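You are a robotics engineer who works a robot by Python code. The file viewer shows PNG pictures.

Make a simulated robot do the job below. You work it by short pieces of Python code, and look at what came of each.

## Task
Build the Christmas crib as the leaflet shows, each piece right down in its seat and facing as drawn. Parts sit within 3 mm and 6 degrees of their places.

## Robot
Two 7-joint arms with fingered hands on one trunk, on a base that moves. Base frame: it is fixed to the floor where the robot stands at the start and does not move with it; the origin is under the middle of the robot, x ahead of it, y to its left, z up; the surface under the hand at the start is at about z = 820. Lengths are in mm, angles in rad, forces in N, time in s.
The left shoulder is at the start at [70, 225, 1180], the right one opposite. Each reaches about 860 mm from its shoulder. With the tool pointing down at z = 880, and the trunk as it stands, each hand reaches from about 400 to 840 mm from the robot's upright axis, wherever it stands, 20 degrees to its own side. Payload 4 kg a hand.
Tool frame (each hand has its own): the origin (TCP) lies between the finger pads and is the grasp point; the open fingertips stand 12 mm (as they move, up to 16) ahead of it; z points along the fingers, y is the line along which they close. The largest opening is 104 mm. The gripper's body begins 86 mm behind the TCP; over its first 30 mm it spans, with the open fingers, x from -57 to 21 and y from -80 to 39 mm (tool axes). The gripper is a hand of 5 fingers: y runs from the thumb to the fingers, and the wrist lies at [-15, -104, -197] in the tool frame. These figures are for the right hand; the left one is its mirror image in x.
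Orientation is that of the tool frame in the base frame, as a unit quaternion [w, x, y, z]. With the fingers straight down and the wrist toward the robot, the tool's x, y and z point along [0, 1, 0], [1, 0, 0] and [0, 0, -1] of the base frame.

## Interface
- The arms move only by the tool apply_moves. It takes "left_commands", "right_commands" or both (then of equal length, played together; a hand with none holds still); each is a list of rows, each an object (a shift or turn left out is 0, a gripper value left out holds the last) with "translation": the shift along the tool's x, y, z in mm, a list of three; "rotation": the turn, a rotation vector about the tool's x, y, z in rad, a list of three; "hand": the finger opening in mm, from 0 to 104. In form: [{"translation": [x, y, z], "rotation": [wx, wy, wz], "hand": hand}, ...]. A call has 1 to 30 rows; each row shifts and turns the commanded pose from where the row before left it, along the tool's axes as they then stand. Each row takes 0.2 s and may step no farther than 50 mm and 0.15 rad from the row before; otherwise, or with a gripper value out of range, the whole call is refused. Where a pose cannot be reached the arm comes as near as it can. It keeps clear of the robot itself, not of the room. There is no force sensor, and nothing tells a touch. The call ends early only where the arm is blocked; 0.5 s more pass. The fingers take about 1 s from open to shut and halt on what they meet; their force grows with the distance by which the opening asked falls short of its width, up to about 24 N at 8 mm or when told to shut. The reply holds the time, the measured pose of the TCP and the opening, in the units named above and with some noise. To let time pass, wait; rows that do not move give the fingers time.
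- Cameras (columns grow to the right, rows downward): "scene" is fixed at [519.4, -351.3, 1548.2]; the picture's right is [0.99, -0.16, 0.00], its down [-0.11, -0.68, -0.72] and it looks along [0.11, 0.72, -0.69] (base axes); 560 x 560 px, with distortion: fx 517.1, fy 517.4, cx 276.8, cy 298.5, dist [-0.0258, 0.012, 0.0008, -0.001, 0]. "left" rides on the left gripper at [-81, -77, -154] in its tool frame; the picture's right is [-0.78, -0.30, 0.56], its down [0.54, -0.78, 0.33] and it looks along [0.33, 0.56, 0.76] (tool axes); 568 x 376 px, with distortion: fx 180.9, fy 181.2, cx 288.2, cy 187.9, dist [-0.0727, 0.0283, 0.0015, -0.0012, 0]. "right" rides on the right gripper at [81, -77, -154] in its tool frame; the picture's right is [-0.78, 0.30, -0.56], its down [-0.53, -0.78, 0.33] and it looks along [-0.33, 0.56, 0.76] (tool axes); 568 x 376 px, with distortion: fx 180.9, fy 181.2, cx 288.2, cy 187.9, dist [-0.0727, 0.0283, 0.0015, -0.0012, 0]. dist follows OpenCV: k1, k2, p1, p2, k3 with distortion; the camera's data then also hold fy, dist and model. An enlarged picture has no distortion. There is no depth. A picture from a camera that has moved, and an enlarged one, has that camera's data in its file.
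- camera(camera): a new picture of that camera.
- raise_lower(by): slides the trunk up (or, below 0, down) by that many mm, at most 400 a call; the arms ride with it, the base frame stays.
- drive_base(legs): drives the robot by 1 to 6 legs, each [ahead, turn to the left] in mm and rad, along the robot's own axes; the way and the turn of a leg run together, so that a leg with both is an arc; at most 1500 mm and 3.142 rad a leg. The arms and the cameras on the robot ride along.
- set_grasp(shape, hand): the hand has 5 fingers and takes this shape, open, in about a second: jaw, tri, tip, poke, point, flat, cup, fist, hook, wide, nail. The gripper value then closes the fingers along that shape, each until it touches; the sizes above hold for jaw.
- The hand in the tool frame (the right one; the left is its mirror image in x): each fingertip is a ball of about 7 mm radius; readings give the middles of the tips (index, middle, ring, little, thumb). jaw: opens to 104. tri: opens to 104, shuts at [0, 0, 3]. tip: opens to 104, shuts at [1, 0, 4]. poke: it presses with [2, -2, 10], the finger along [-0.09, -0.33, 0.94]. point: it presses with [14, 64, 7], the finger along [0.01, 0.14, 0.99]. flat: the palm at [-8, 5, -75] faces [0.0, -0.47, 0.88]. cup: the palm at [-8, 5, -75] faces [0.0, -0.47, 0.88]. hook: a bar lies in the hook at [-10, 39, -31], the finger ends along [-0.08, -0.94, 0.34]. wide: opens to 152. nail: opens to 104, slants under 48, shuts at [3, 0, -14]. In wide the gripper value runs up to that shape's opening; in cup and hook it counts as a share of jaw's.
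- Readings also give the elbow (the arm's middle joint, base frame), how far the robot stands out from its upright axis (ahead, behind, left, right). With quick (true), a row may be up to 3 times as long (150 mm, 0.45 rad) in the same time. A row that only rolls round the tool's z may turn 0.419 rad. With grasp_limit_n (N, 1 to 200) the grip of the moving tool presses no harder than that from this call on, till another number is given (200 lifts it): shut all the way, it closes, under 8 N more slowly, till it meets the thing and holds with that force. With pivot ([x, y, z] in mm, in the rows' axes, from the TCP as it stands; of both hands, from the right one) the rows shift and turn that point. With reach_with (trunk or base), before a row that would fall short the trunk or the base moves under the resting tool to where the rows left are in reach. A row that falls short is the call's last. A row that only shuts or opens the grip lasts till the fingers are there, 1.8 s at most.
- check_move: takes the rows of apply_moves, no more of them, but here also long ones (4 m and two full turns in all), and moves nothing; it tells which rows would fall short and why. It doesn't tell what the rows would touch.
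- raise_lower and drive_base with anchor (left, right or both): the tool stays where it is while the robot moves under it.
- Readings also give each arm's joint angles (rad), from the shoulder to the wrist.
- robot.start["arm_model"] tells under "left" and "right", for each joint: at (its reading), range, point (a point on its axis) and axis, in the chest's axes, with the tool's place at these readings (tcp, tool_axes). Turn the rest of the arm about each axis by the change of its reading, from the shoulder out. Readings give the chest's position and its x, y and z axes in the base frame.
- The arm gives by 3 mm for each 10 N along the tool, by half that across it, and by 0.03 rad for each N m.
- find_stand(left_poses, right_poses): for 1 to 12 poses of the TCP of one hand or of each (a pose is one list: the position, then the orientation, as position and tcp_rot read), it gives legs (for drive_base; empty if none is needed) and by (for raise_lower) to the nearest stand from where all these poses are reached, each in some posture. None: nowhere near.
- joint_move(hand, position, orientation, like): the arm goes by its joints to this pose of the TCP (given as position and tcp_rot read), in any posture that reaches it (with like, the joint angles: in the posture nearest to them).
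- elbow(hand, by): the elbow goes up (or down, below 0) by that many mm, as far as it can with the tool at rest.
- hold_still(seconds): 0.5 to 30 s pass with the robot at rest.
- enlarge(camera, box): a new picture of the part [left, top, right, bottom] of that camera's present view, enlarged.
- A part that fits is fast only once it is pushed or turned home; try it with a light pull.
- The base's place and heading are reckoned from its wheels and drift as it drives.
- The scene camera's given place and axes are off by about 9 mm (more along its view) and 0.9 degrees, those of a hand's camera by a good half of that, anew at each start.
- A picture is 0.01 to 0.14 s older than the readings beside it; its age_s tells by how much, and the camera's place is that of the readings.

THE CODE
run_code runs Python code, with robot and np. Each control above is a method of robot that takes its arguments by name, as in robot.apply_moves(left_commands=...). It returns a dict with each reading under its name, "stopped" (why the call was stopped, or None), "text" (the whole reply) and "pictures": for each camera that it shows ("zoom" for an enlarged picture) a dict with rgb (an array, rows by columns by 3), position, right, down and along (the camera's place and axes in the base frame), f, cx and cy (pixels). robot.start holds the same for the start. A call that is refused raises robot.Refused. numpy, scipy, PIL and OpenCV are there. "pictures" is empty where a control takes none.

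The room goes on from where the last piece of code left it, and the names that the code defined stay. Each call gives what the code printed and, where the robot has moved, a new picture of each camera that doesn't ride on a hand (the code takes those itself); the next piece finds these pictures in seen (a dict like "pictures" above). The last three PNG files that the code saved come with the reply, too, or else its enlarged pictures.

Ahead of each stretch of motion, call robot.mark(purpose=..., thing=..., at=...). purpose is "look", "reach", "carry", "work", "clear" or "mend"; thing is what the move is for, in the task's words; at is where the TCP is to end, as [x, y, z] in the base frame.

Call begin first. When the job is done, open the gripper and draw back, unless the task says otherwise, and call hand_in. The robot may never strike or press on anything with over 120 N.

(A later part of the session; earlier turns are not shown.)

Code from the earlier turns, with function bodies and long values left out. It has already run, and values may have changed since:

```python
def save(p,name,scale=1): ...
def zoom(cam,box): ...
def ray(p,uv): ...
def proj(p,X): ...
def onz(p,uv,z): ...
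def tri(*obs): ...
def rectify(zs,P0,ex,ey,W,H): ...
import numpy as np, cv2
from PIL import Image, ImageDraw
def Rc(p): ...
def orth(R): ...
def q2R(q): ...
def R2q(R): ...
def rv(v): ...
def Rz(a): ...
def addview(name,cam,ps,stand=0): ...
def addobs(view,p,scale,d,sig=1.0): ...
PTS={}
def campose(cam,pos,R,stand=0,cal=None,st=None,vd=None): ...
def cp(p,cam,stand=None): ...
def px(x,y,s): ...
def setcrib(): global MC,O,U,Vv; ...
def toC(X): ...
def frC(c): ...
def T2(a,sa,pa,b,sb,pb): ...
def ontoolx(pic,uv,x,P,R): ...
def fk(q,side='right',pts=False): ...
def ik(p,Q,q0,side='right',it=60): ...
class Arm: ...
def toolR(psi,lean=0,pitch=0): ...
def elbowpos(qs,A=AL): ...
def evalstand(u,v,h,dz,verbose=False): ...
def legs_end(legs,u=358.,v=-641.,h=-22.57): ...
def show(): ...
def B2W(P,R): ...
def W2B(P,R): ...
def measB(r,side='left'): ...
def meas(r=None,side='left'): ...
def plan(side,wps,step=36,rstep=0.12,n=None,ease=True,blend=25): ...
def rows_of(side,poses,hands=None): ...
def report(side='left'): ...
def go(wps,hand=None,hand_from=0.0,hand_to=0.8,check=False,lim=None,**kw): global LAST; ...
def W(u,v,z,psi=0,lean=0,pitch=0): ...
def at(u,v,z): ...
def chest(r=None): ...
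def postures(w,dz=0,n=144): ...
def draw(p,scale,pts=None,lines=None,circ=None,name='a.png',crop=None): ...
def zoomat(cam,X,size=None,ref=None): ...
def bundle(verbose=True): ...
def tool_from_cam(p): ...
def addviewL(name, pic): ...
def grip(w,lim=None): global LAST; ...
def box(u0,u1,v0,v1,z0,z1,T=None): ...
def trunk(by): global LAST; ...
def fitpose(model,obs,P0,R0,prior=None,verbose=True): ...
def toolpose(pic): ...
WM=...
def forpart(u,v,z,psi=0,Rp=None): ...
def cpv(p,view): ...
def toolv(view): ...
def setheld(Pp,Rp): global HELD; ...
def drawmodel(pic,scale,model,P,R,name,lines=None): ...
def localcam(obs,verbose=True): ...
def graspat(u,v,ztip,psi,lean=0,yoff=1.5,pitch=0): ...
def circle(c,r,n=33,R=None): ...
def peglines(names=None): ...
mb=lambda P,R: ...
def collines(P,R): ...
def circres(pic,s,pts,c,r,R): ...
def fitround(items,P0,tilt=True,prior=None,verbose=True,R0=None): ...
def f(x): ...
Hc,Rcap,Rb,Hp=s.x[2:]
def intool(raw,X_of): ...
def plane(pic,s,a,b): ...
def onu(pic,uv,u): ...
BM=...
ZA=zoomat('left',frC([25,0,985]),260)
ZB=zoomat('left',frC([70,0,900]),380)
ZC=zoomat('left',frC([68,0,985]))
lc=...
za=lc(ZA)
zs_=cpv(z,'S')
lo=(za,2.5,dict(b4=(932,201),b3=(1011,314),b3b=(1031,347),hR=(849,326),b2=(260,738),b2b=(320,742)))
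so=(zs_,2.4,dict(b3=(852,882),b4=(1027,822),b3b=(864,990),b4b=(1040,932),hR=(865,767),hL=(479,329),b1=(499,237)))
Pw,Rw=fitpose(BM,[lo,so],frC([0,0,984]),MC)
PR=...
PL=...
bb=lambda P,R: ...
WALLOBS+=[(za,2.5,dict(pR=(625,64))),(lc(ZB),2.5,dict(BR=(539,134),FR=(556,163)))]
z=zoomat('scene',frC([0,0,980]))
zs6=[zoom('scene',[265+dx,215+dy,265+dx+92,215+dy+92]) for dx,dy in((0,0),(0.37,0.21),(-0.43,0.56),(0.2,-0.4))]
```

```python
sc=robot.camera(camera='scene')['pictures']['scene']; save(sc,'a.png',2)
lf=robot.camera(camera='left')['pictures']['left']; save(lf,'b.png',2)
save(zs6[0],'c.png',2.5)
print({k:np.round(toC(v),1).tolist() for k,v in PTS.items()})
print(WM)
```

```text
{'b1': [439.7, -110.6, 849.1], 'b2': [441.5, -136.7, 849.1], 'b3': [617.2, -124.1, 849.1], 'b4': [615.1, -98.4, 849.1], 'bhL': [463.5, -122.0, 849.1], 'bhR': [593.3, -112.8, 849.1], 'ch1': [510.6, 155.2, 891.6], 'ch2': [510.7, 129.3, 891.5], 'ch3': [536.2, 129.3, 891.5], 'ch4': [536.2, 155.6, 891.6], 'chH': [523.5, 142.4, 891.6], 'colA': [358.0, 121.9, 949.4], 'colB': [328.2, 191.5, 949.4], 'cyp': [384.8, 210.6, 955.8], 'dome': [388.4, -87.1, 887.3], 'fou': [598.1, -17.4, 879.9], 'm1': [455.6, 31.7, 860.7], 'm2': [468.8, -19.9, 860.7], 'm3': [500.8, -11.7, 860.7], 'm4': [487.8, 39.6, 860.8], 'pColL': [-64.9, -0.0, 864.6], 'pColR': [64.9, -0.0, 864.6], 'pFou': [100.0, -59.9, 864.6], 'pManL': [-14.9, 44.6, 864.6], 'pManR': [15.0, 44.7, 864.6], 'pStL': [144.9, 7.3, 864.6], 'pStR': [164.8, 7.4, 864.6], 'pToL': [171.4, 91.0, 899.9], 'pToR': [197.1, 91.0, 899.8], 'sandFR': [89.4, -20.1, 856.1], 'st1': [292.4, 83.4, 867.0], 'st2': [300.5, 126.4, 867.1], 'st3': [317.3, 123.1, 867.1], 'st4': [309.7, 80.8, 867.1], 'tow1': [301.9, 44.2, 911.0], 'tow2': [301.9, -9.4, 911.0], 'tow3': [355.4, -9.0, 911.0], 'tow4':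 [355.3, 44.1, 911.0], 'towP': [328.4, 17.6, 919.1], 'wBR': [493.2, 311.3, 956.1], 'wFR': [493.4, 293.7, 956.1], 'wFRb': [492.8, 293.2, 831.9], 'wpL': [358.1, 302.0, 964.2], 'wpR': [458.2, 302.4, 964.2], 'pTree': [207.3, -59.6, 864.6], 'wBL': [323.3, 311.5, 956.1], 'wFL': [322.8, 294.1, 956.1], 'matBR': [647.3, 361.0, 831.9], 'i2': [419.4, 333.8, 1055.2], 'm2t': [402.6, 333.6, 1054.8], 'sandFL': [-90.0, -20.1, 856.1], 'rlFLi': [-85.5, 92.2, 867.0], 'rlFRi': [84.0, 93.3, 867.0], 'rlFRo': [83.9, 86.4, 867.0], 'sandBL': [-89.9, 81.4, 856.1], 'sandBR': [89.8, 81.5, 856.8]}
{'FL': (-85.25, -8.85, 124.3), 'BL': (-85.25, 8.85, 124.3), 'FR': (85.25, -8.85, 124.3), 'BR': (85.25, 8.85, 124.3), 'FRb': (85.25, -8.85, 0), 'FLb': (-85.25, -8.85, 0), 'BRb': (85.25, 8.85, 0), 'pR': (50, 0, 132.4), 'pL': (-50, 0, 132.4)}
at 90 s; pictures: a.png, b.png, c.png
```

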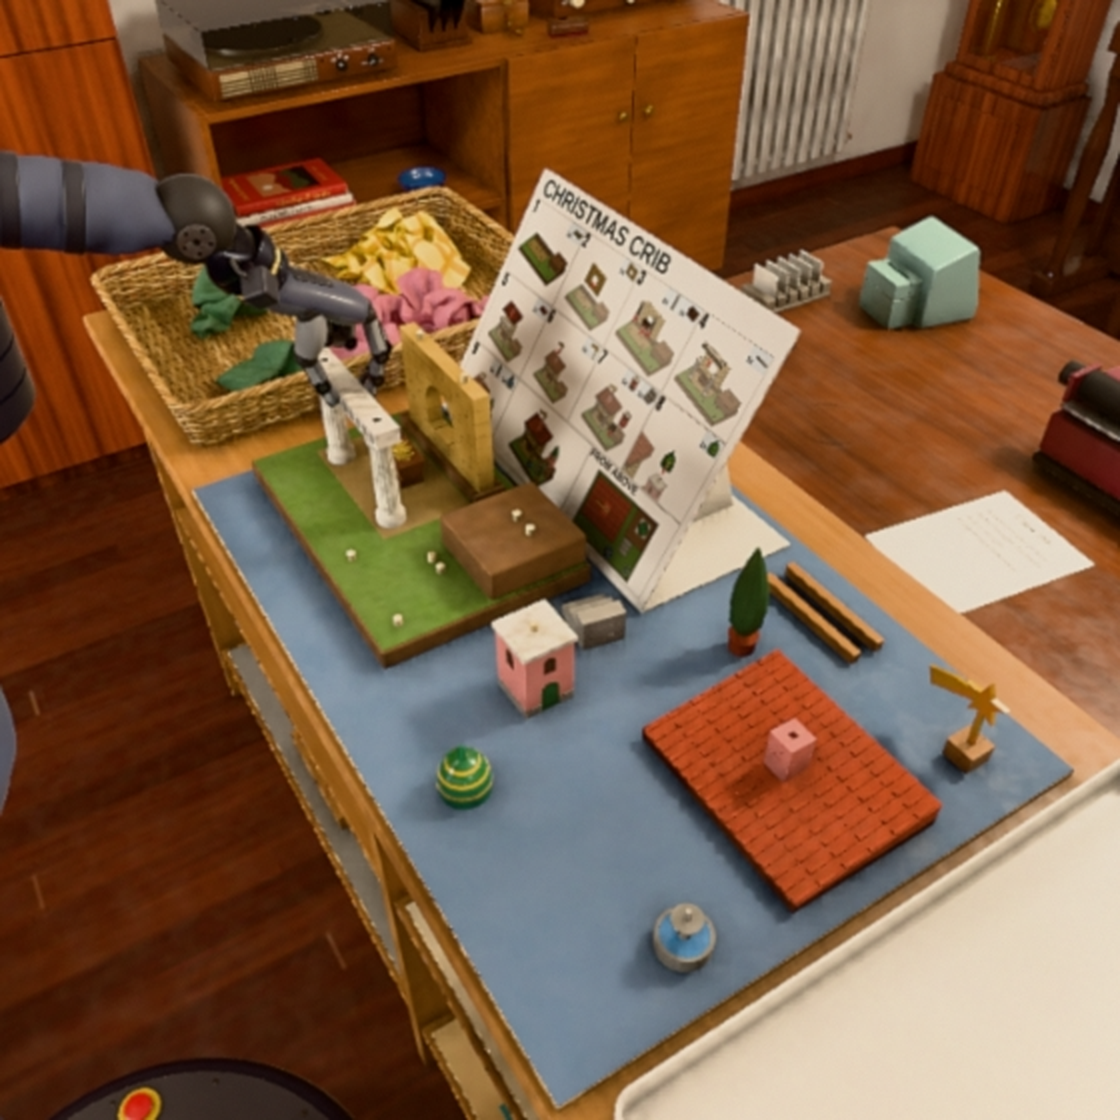

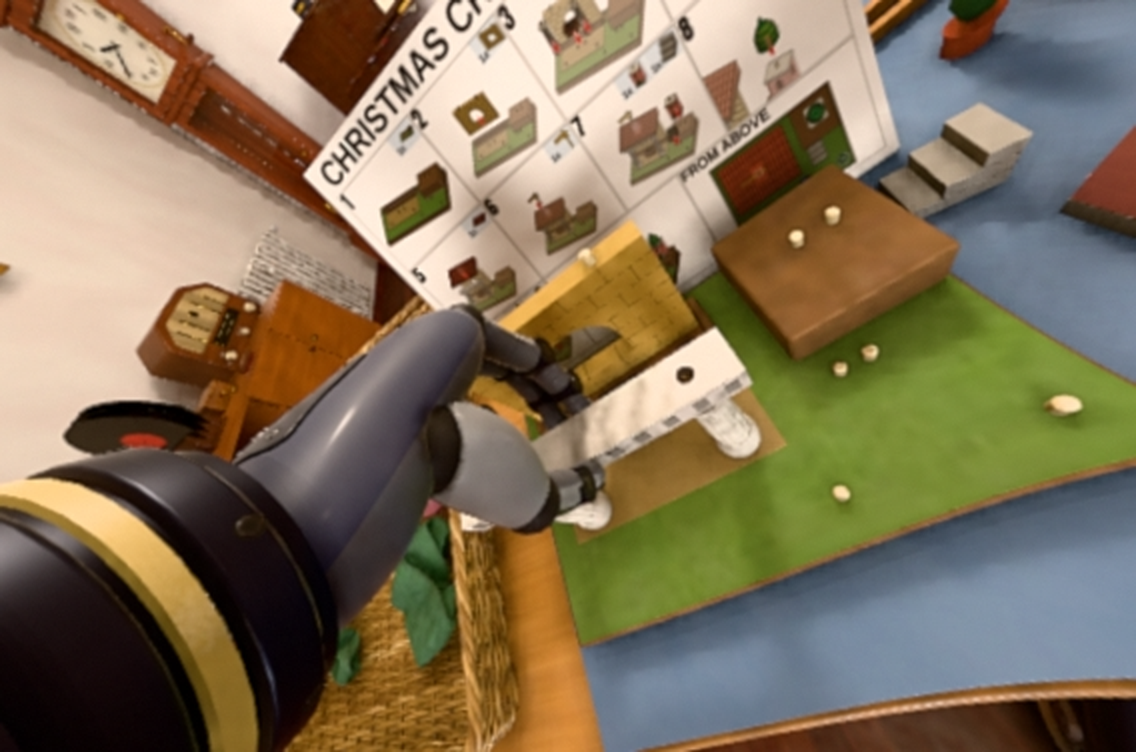

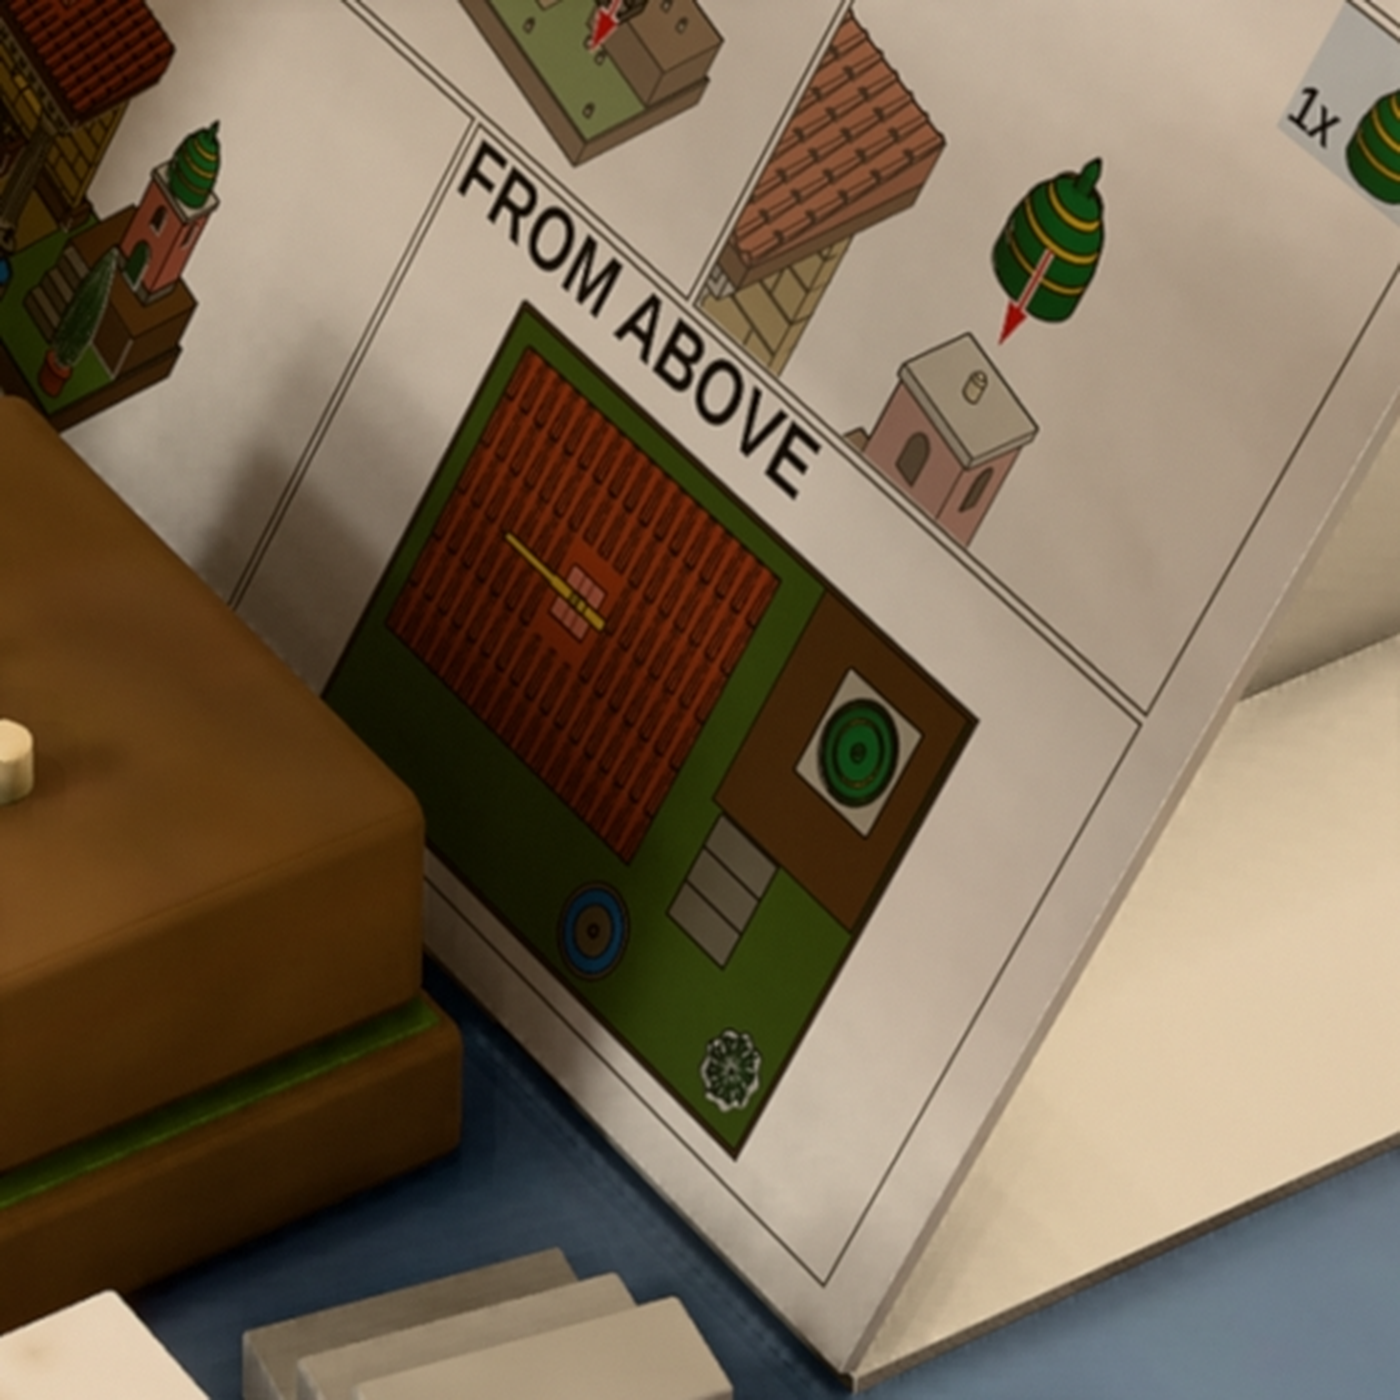

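```python
import cv2
pic=zs6[0]; print(pic.keys())
q=cpv(pic,'S')
def onleaf(uv):
    o,d=ray(q,uv); o=toC(o); d=d@MC
    # v = 155.6+0.545*(z-837)
    t=(155.6+0.545*(o[2]-837)-o[1])/(d[1]-0.545*d[2]); X=o+t*d
    return np.array([X[0],(X[2]-837)*np.hypot(1,.545)])
picks=dict(bBL=(525,299),bBR=(980,719),bFR=(735,1161),rBL=(529,348),rBR=(781,578),rFR=(628,864),rFL=(385,623),ch=(578,603),dome=(858,752),t1=(851,667),t2=(922,735),t3=(867,837),t4=(795,770),fou=(593,930),tree=(731,1069),s1=(722,813),s2=(778,868),s3=(723,969),s4=(667,912),hFL=(714,799))
L={k:onleaf(px(*v,2.5)) for k,v in picks.items()}
src=np.array([L['dome'],L['fou'],L['tree']]); dst=np.array([[184.3,91],[100,-59.9],[207.3,-59.6]])
A=np.linalg.solve(np.c_[src,np.ones(3)],dst); print(A)
for k in L: print(k,np.round(L[k],1),np.round(np.r_[L[k],1]@A,1))
# rectified picture
S=4; uu,vv=np.meshgrid(np.arange(-130,250,1/S),np.arange(150,-110,-1/S))
Ai=np.linalg.inv(np.c_[A,[0,0,1]])
ll=np.stack([uu.ravel(),vv.ravel(),np.ones(uu.size)],1)@Ai
z=837+ll[:,1]/np.hypot(1,.545); Xc=np.stack([ll[:,0],155.6+.545*(z-837),z],1)
Xw=frC([0,0,0])+Xc@MC.T
m=proj(q,Xw).astype('float32').reshape(*uu.shape,2)
im=cv2.remap(np.asarray(pic['rgb']).astype('uint8'),m[...,0],m[...,1],cv2.INTER_LANCZOS4)
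im=(255*(im/255.)**0.6).astype('uint8'); Image.fromarray(im).save('a.png'); print(im.shape)
```

```text
dict_keys(['position', 'right', 'down', 'along', 'f', 'cx', 'cy', 'age_s', 'rgb'])
[[ 3.31660002e+00  9.88073207e-03]
 [-6.83866644e-02  3.30602419e+00]
 [-6.47688028e+02 -1.25060643e+02]]
bBL [163.3  79.4] [-111.6  139.1]
bBR [267.5  79.6] [234.  140.7]
bFR [266.1   9.9] [234.1 -89.8]
rBL [168.   74.5] [-95.7 123.1]
rBR [226.9  75.1] [ 99.7 125.4]
rFR [226.   29.7] [ 99.8 -24.6]
rFL [166.5  29.7] [-97.6 -25.2]
ch [196.9  52.2] [ 1.7 49.6]
dome [252.2  64.6] [184.3  91. ]
t1 [244.5  72.7] [158.2 117.5]
t2 [260.3  72.5] [210.7 117.2]
t3 [260.2  56.8] [211.3  65.2]
t4 [244.2  56.6] [158.3  64.4]
fou [225.8  19. ] [100.  -59.9]
tree [258.2  19. ] [207.3 -59.6]
s1 [236.5  44.8] [133.5  25.3]
s2 [249.3  44.7] [176.2  25.3]
s3 [249.   28.6] [176.3 -28. ]
s4 [235.9  28.7] [132.8 -27.7]
hFL [234.1  45.4] [125.7  27.4]
(1040, 1520, 3)
at 90 s; pictures: a.png
```

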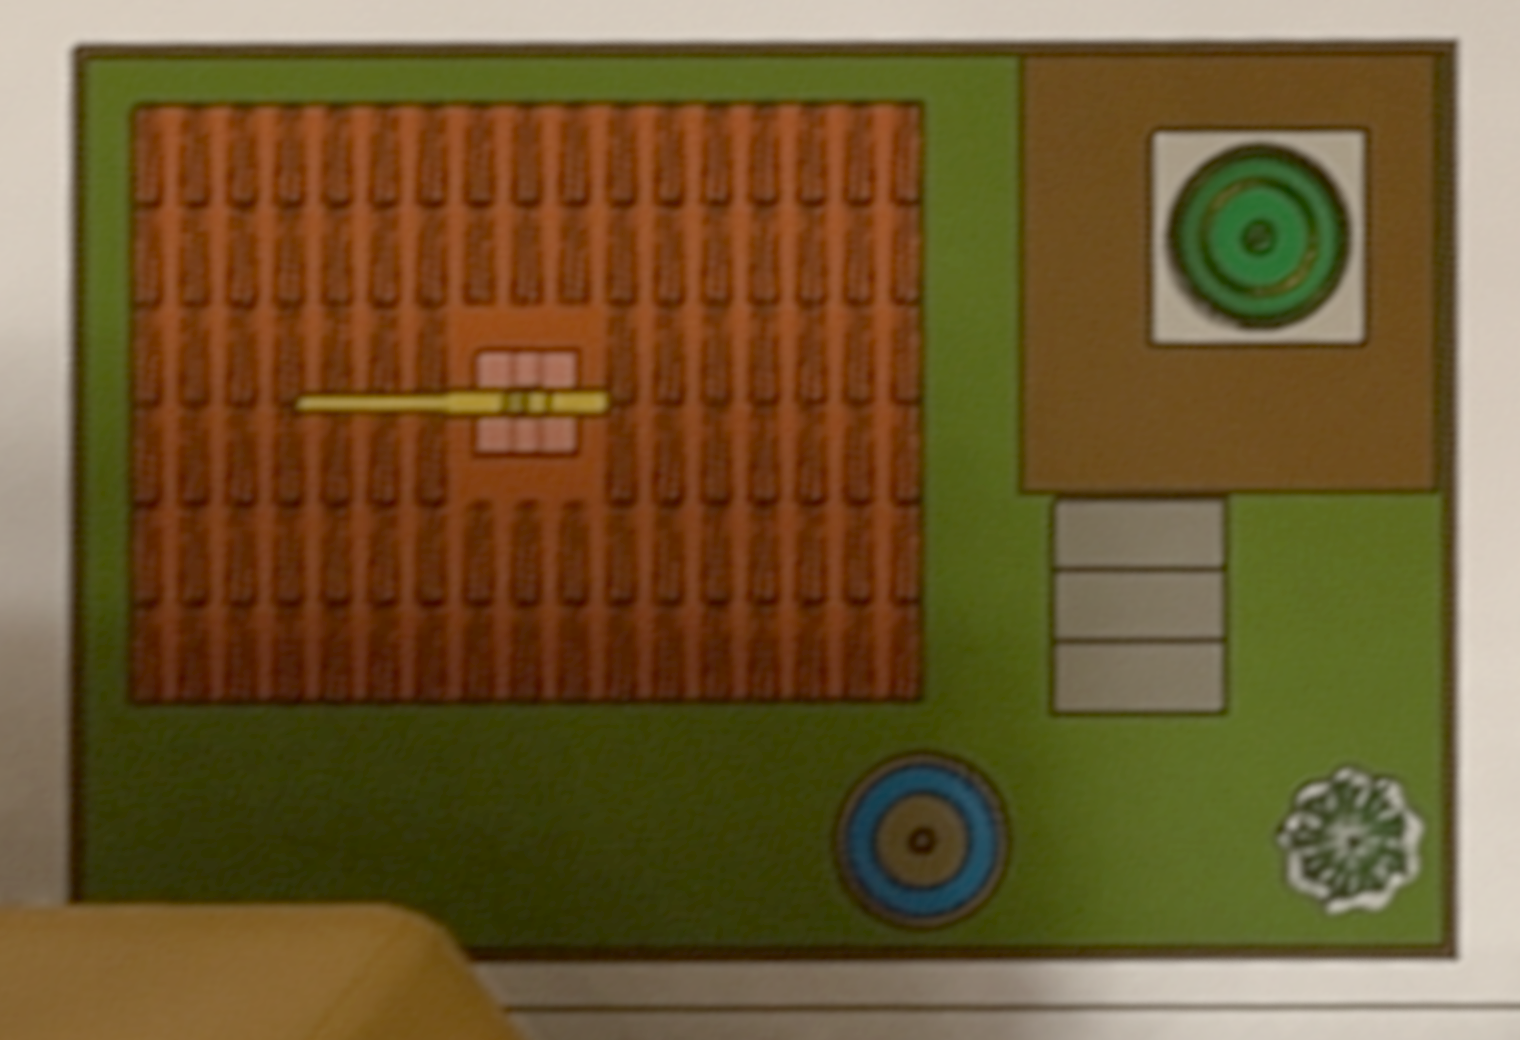

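```python
Pw,Rw=fitpose(WM,WALLOBS,frC([0,103,857]),MC)
pL=Pw+Rw@np.array(WM['pL']); pR=Pw+Rw@np.array(WM['pR']); print(toC(pL),toC(pR))
PTS['wallL']=pL; PTS['wallR']=pR
zw=cpv(zoomat('scene',(pL+pR)/2),'S')
TW=lambda x:Pw+Rw@np.array(x,float)
draw(zw,2.5,lines=peglines(['wallL','wallR'])+[[TW(WM[k]) for k in ['FL','FR','BR','BL','FL']]],name='a.png')
save(zw,'b.png',2.5)
zl=zoomat('left',pR+[0,0,-5],size=60)
draw(zl,2.5,lines=peglines(['wallL','wallR'])+[[TW(WM[k]) for k in ['FL','FR','BR','BL','FL']]],name='c.png')
```

```text
fit [ -0.  103.3 856.8] rot deg [-0.21 -0.19 -0.47] res mm [ 1.   0.6  0.1 -0.   0.3  0.4 -0.3  0.1 -0.1 -0.4 -0.2 -0.1  0.1 -0.5
 -0.1 -0.1  0.1  0.4 -0.4 -0.  -0.3 -0.7  0.5 -0.8]
[-50.4768276  104.18297135 989.04423965] [ 49.5192369  103.35859216 989.37208526]
at 90 s; pictures: a.png, b.png, c.png
```

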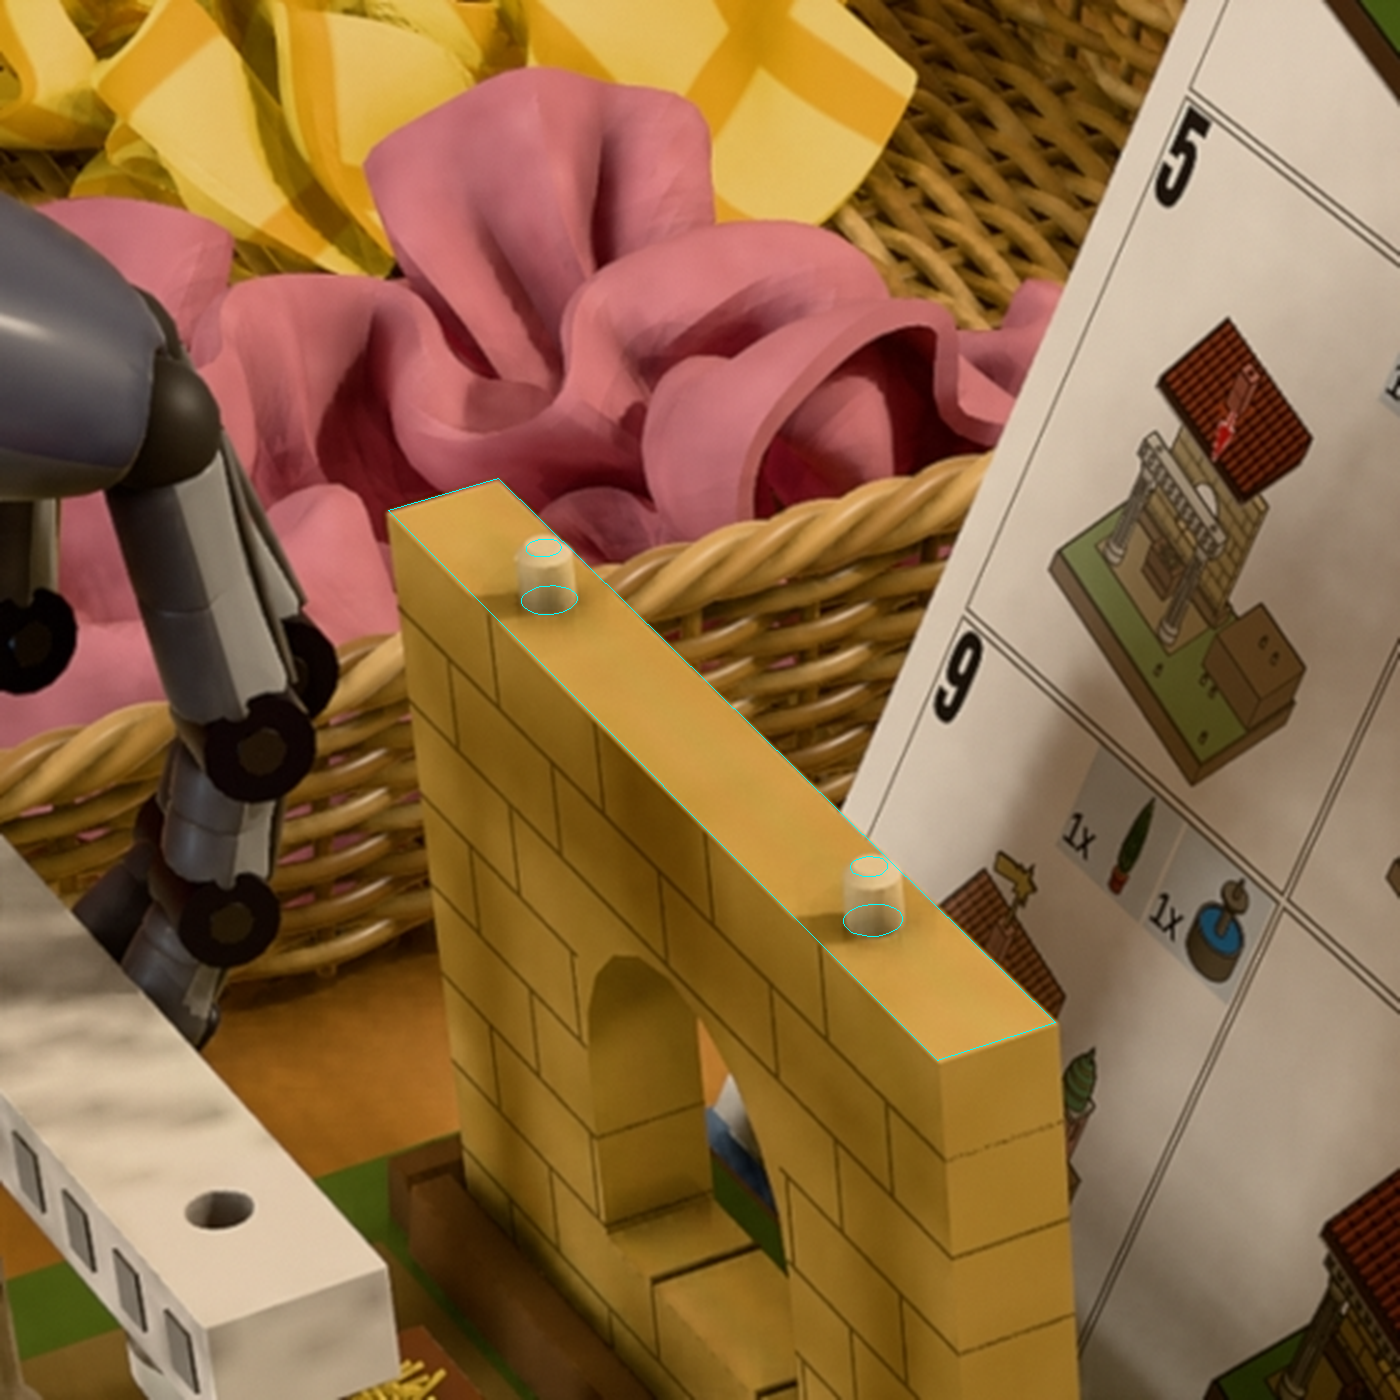

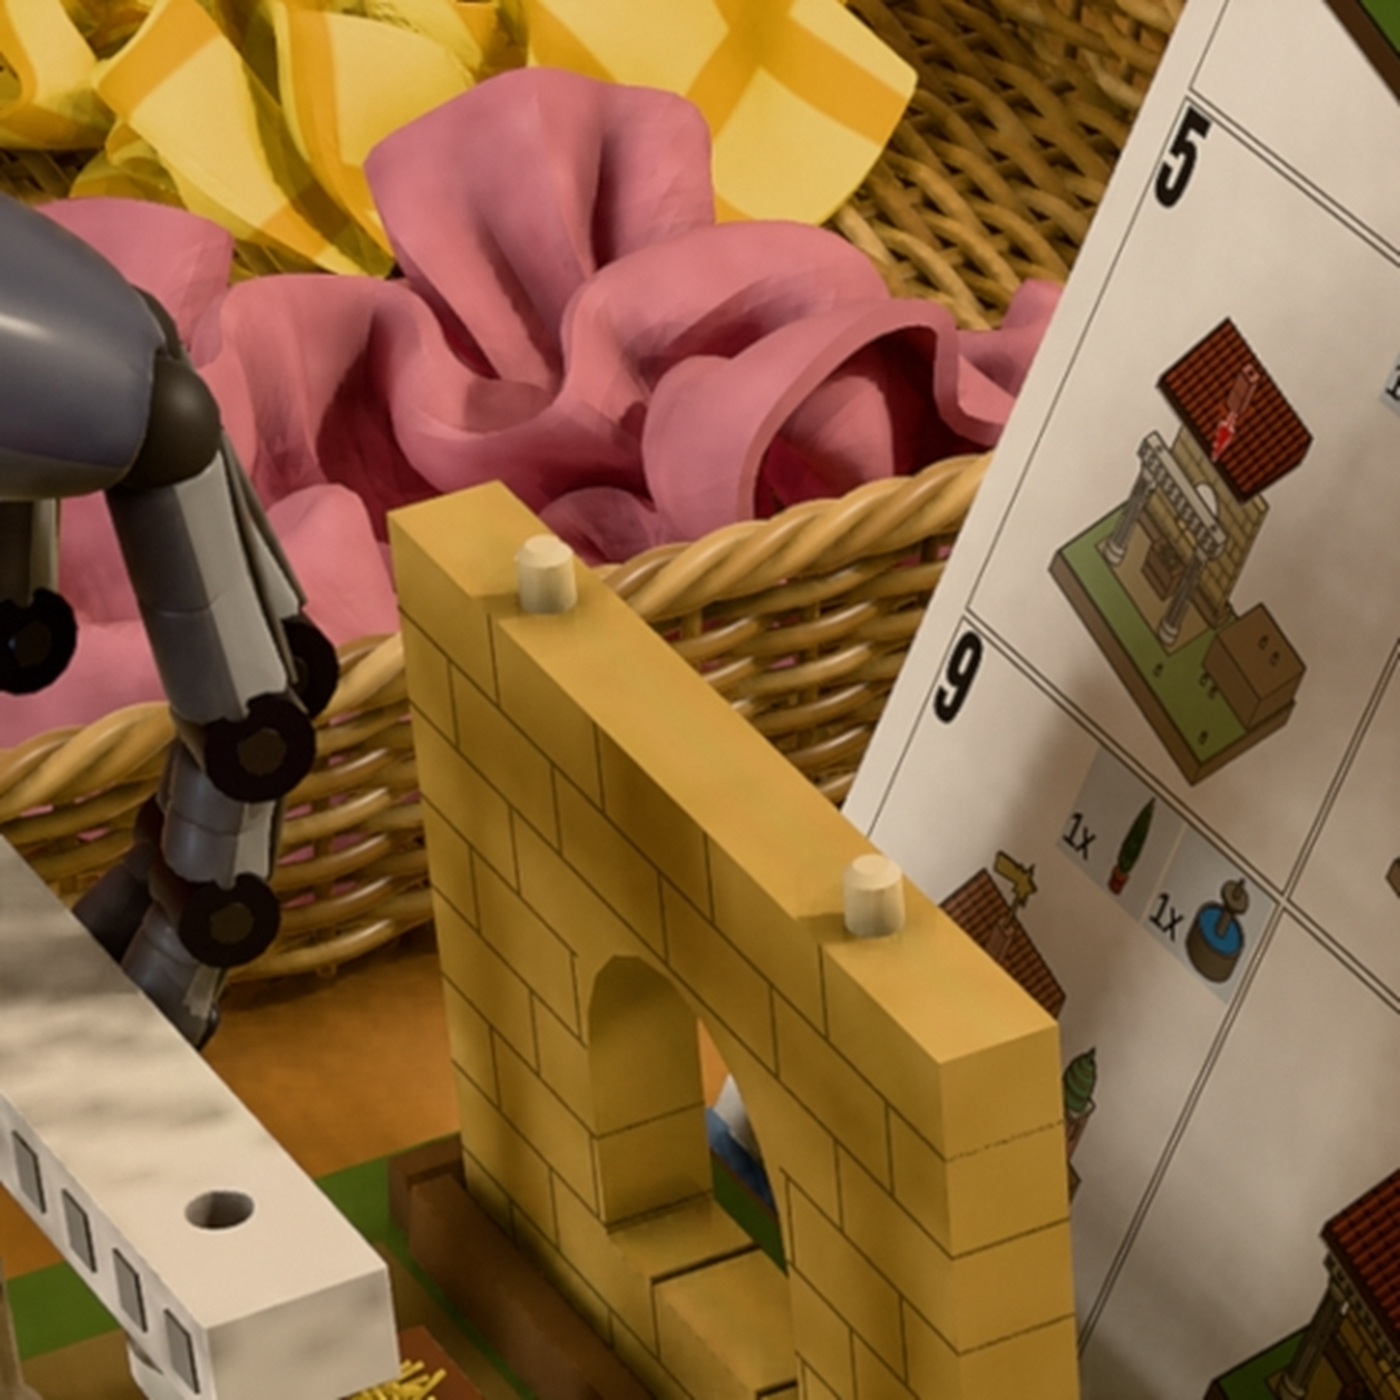

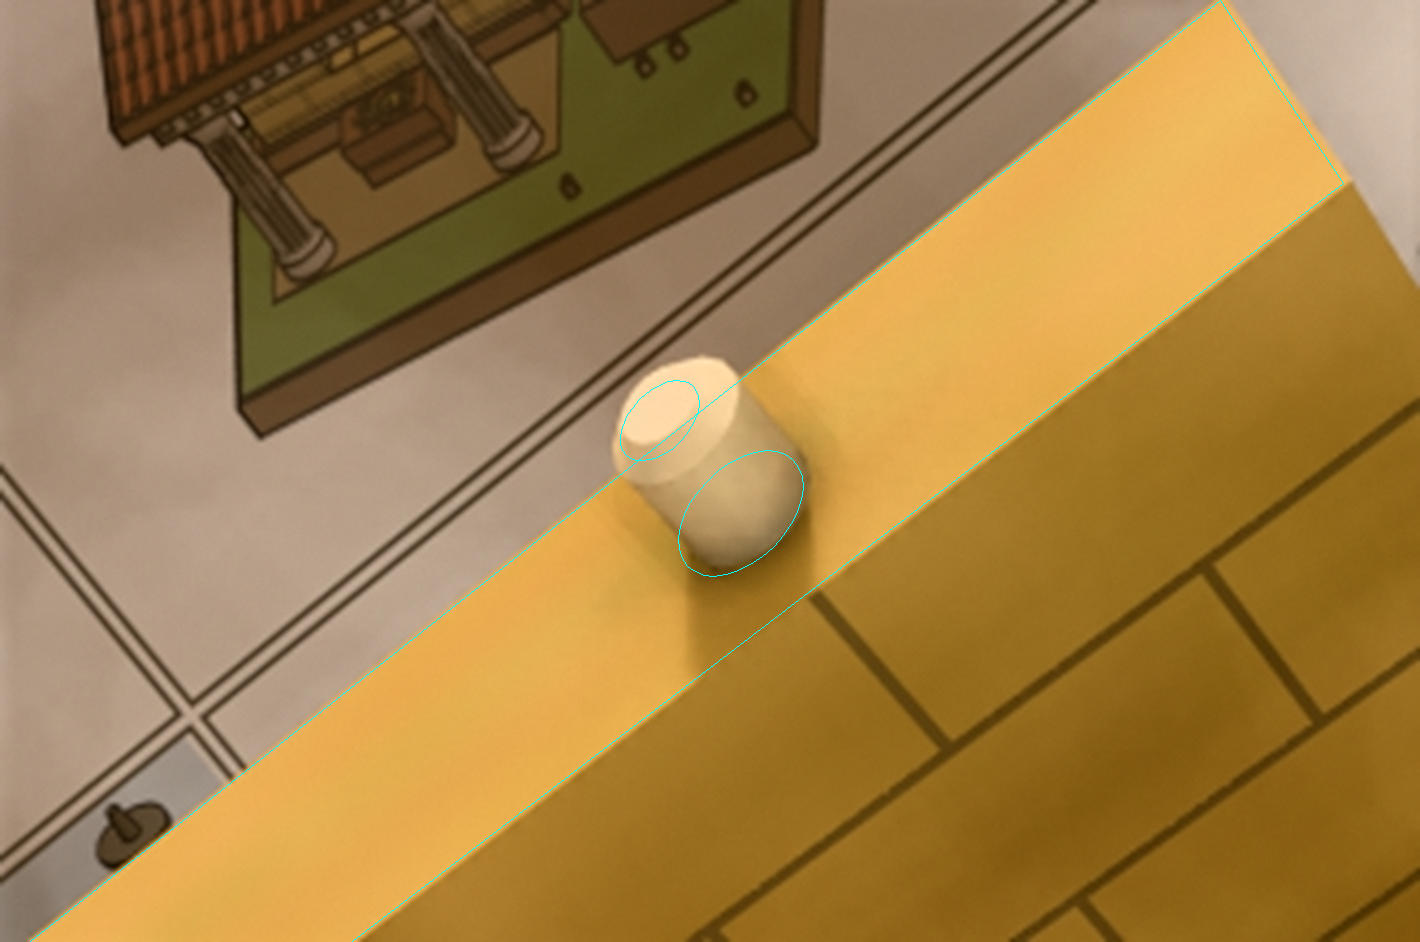

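```python
zr=cpv(zoomat('scene',frC([85,104,862])),'S'); 
im=draw(zr,5,lines=[],name='a.png',crop=(900,900,1900,1900))
zlr=zoomat('left',frC([88,98,865]),size=50); save(zlr,'b.png',2.5)
zro=cpv(zoomat('scene',frC([523.5,142,850]),size=170),'S'); save(zro,'c.png',2.5)
```

```text
at 90 s; pictures: a.png, b.png, c.png
```

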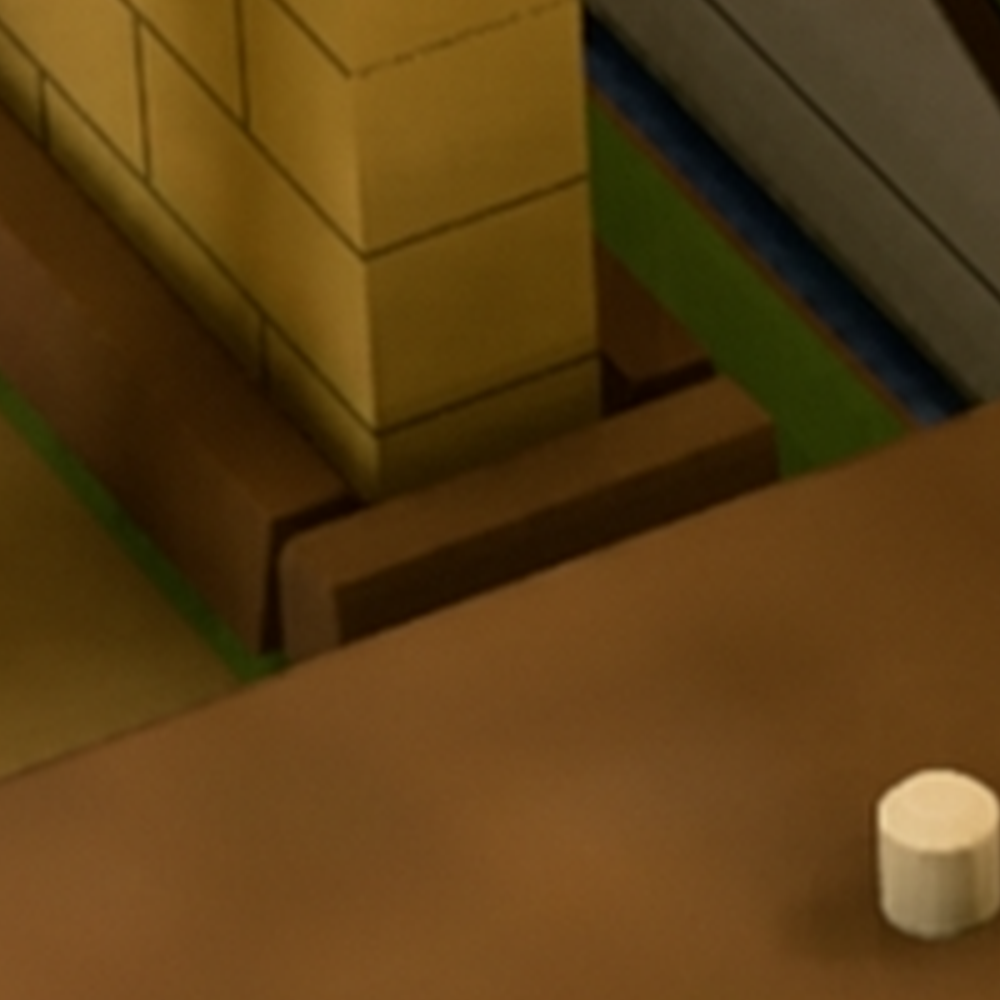

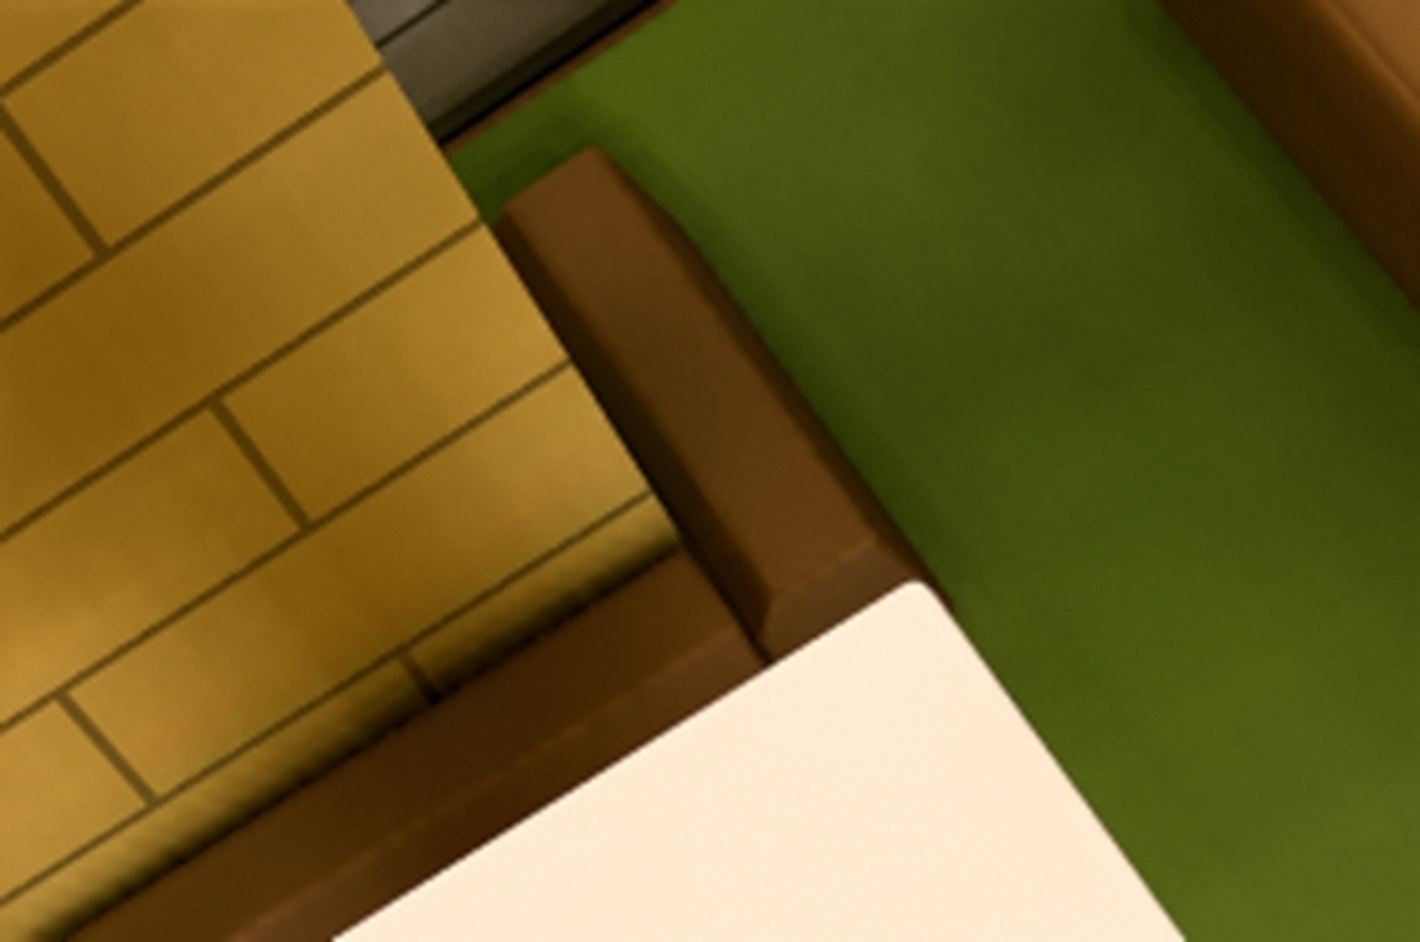

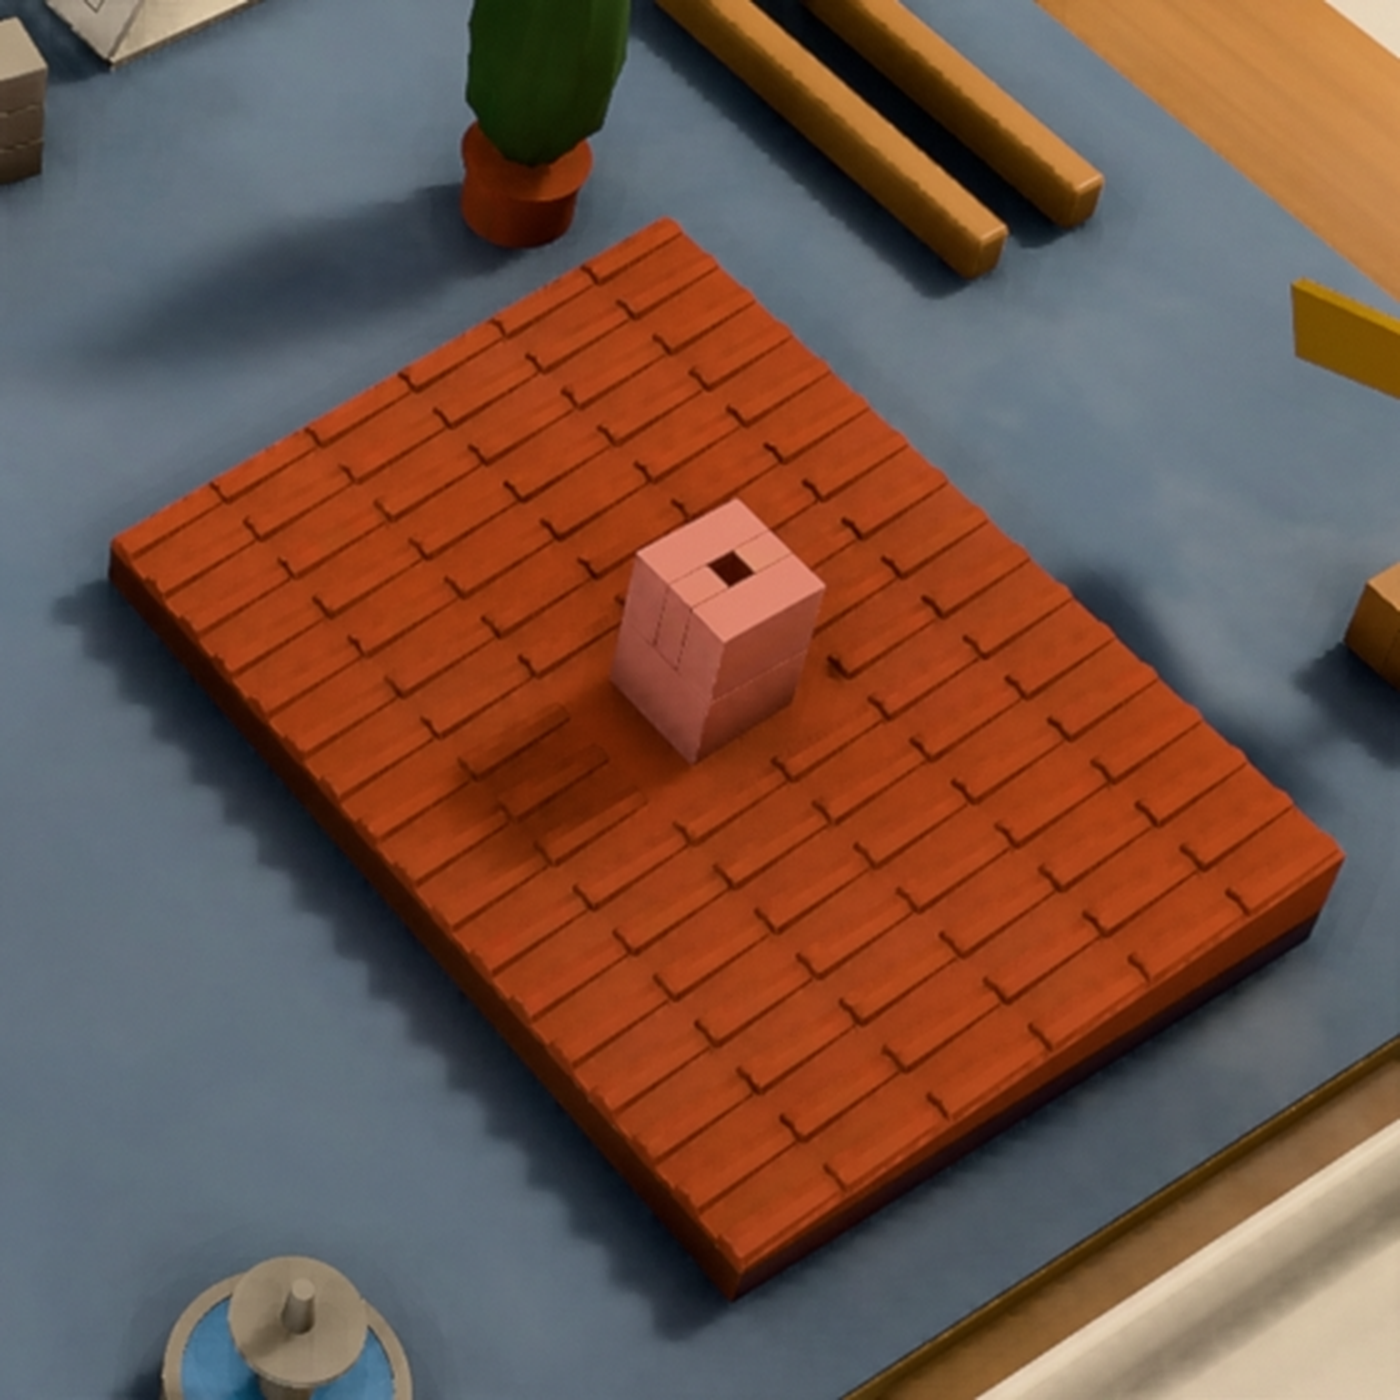

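```python
zs1=zoomat('left',(PTS['pToL']+PTS['pToR'])/2,size=95); zs2=zoomat('left',(PTS['pFou']+PTS['pStL'])/2,size=150)
draw(zs1,2.5,lines=peglines(),name='a.png'); draw(zs2,2.5,lines=peglines(),name='b.png')
a=T2(zr,5,(1238,1487),zlr,2.5,(875,540)); b=T2(zr,5,(1674,1324),zlr,2.5,(598,146)); print(a,b,(a[0]+b[0])/2)
for z in (866,867,868):
    A_=toC(onz(zr,px(1238,1487,5),z)); B_=toC(onz(zr,px(1674,1324,5),z)); print(z,np.round(A_,1),np.round(B_,1),(A_[1]+B_[1])/2)
for k,p_ in dict(FL=(109,577),FR=(733,1302),BR=(1308,937)).items(): print(k,np.round(toC(onz(zro,px(*p_,2.5),831.8)),1))
for k,p_ in dict(cFL=(638,553),cBL=(738,498),cBR=(826,585),cFR=(723,644),h=(731,568),h1=(707,568),h2=(733,549),h3=(754,572),h4=(729,588)).items(): print(k,np.round(toC(onz(zro,px(*p_,2.5),891.6)),1))
for k,p_ in dict(FRt=(740,1272),BRt=(1344,857),BRm=(1314,918)).items(): print(k,np.round(onu(zro,px(*p_,2.5),622.3),1))
for k,p_ in dict(chFRb=(693,763),chFRm=(712,702)).items(): print(k,np.round(onu(zro,px(*p_,2.5),536.3),1))
```

```text
(array([ 93.7,  86.2, 867.7]), [0.12, 0.12]) (array([ 93.9, 121.4, 867.8]), [0.0, 0.0]) [ 93.8  103.8  867.75]
866 [ 91.8  87.2 866. ] [ 91.9 122.5 866. ] 104.87633575109066
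867 [ 92.9  86.7 867. ] [ 93.  121.9 867. ] 104.2928549201699
868 [ 94.   86.1 868. ] [ 94.1 121.3 868. ] 103.70937408924907
FL [423.7  67.8 831.8]
FR [623.1  67.9 831.8]
BR [622.8 217.2 831.8]
cFL [510.9 129.4 891.6]
cBL [510.6 155.4 891.6]
cBR [536.4 155.3 891.6]
cFR [536.7 128.7 891.6]
h [523.4 142.4 891.6]
h1 [520.9 138.4 891.6]
h2 [520.  145.9 891.6]
h3 [526.5 145.6 891.6]
h4 [526.9 138.8 891.6]
FRt [622.3  68.5 840.8]
BRt [622.3 218.5 857.5]
BRm [622.3 217.3 837.7]
chFRb [536.3 129.2 852.3]
chFRm [536.3 130.3 871.6]
at 90 s; pictures: a.png, b.png
```

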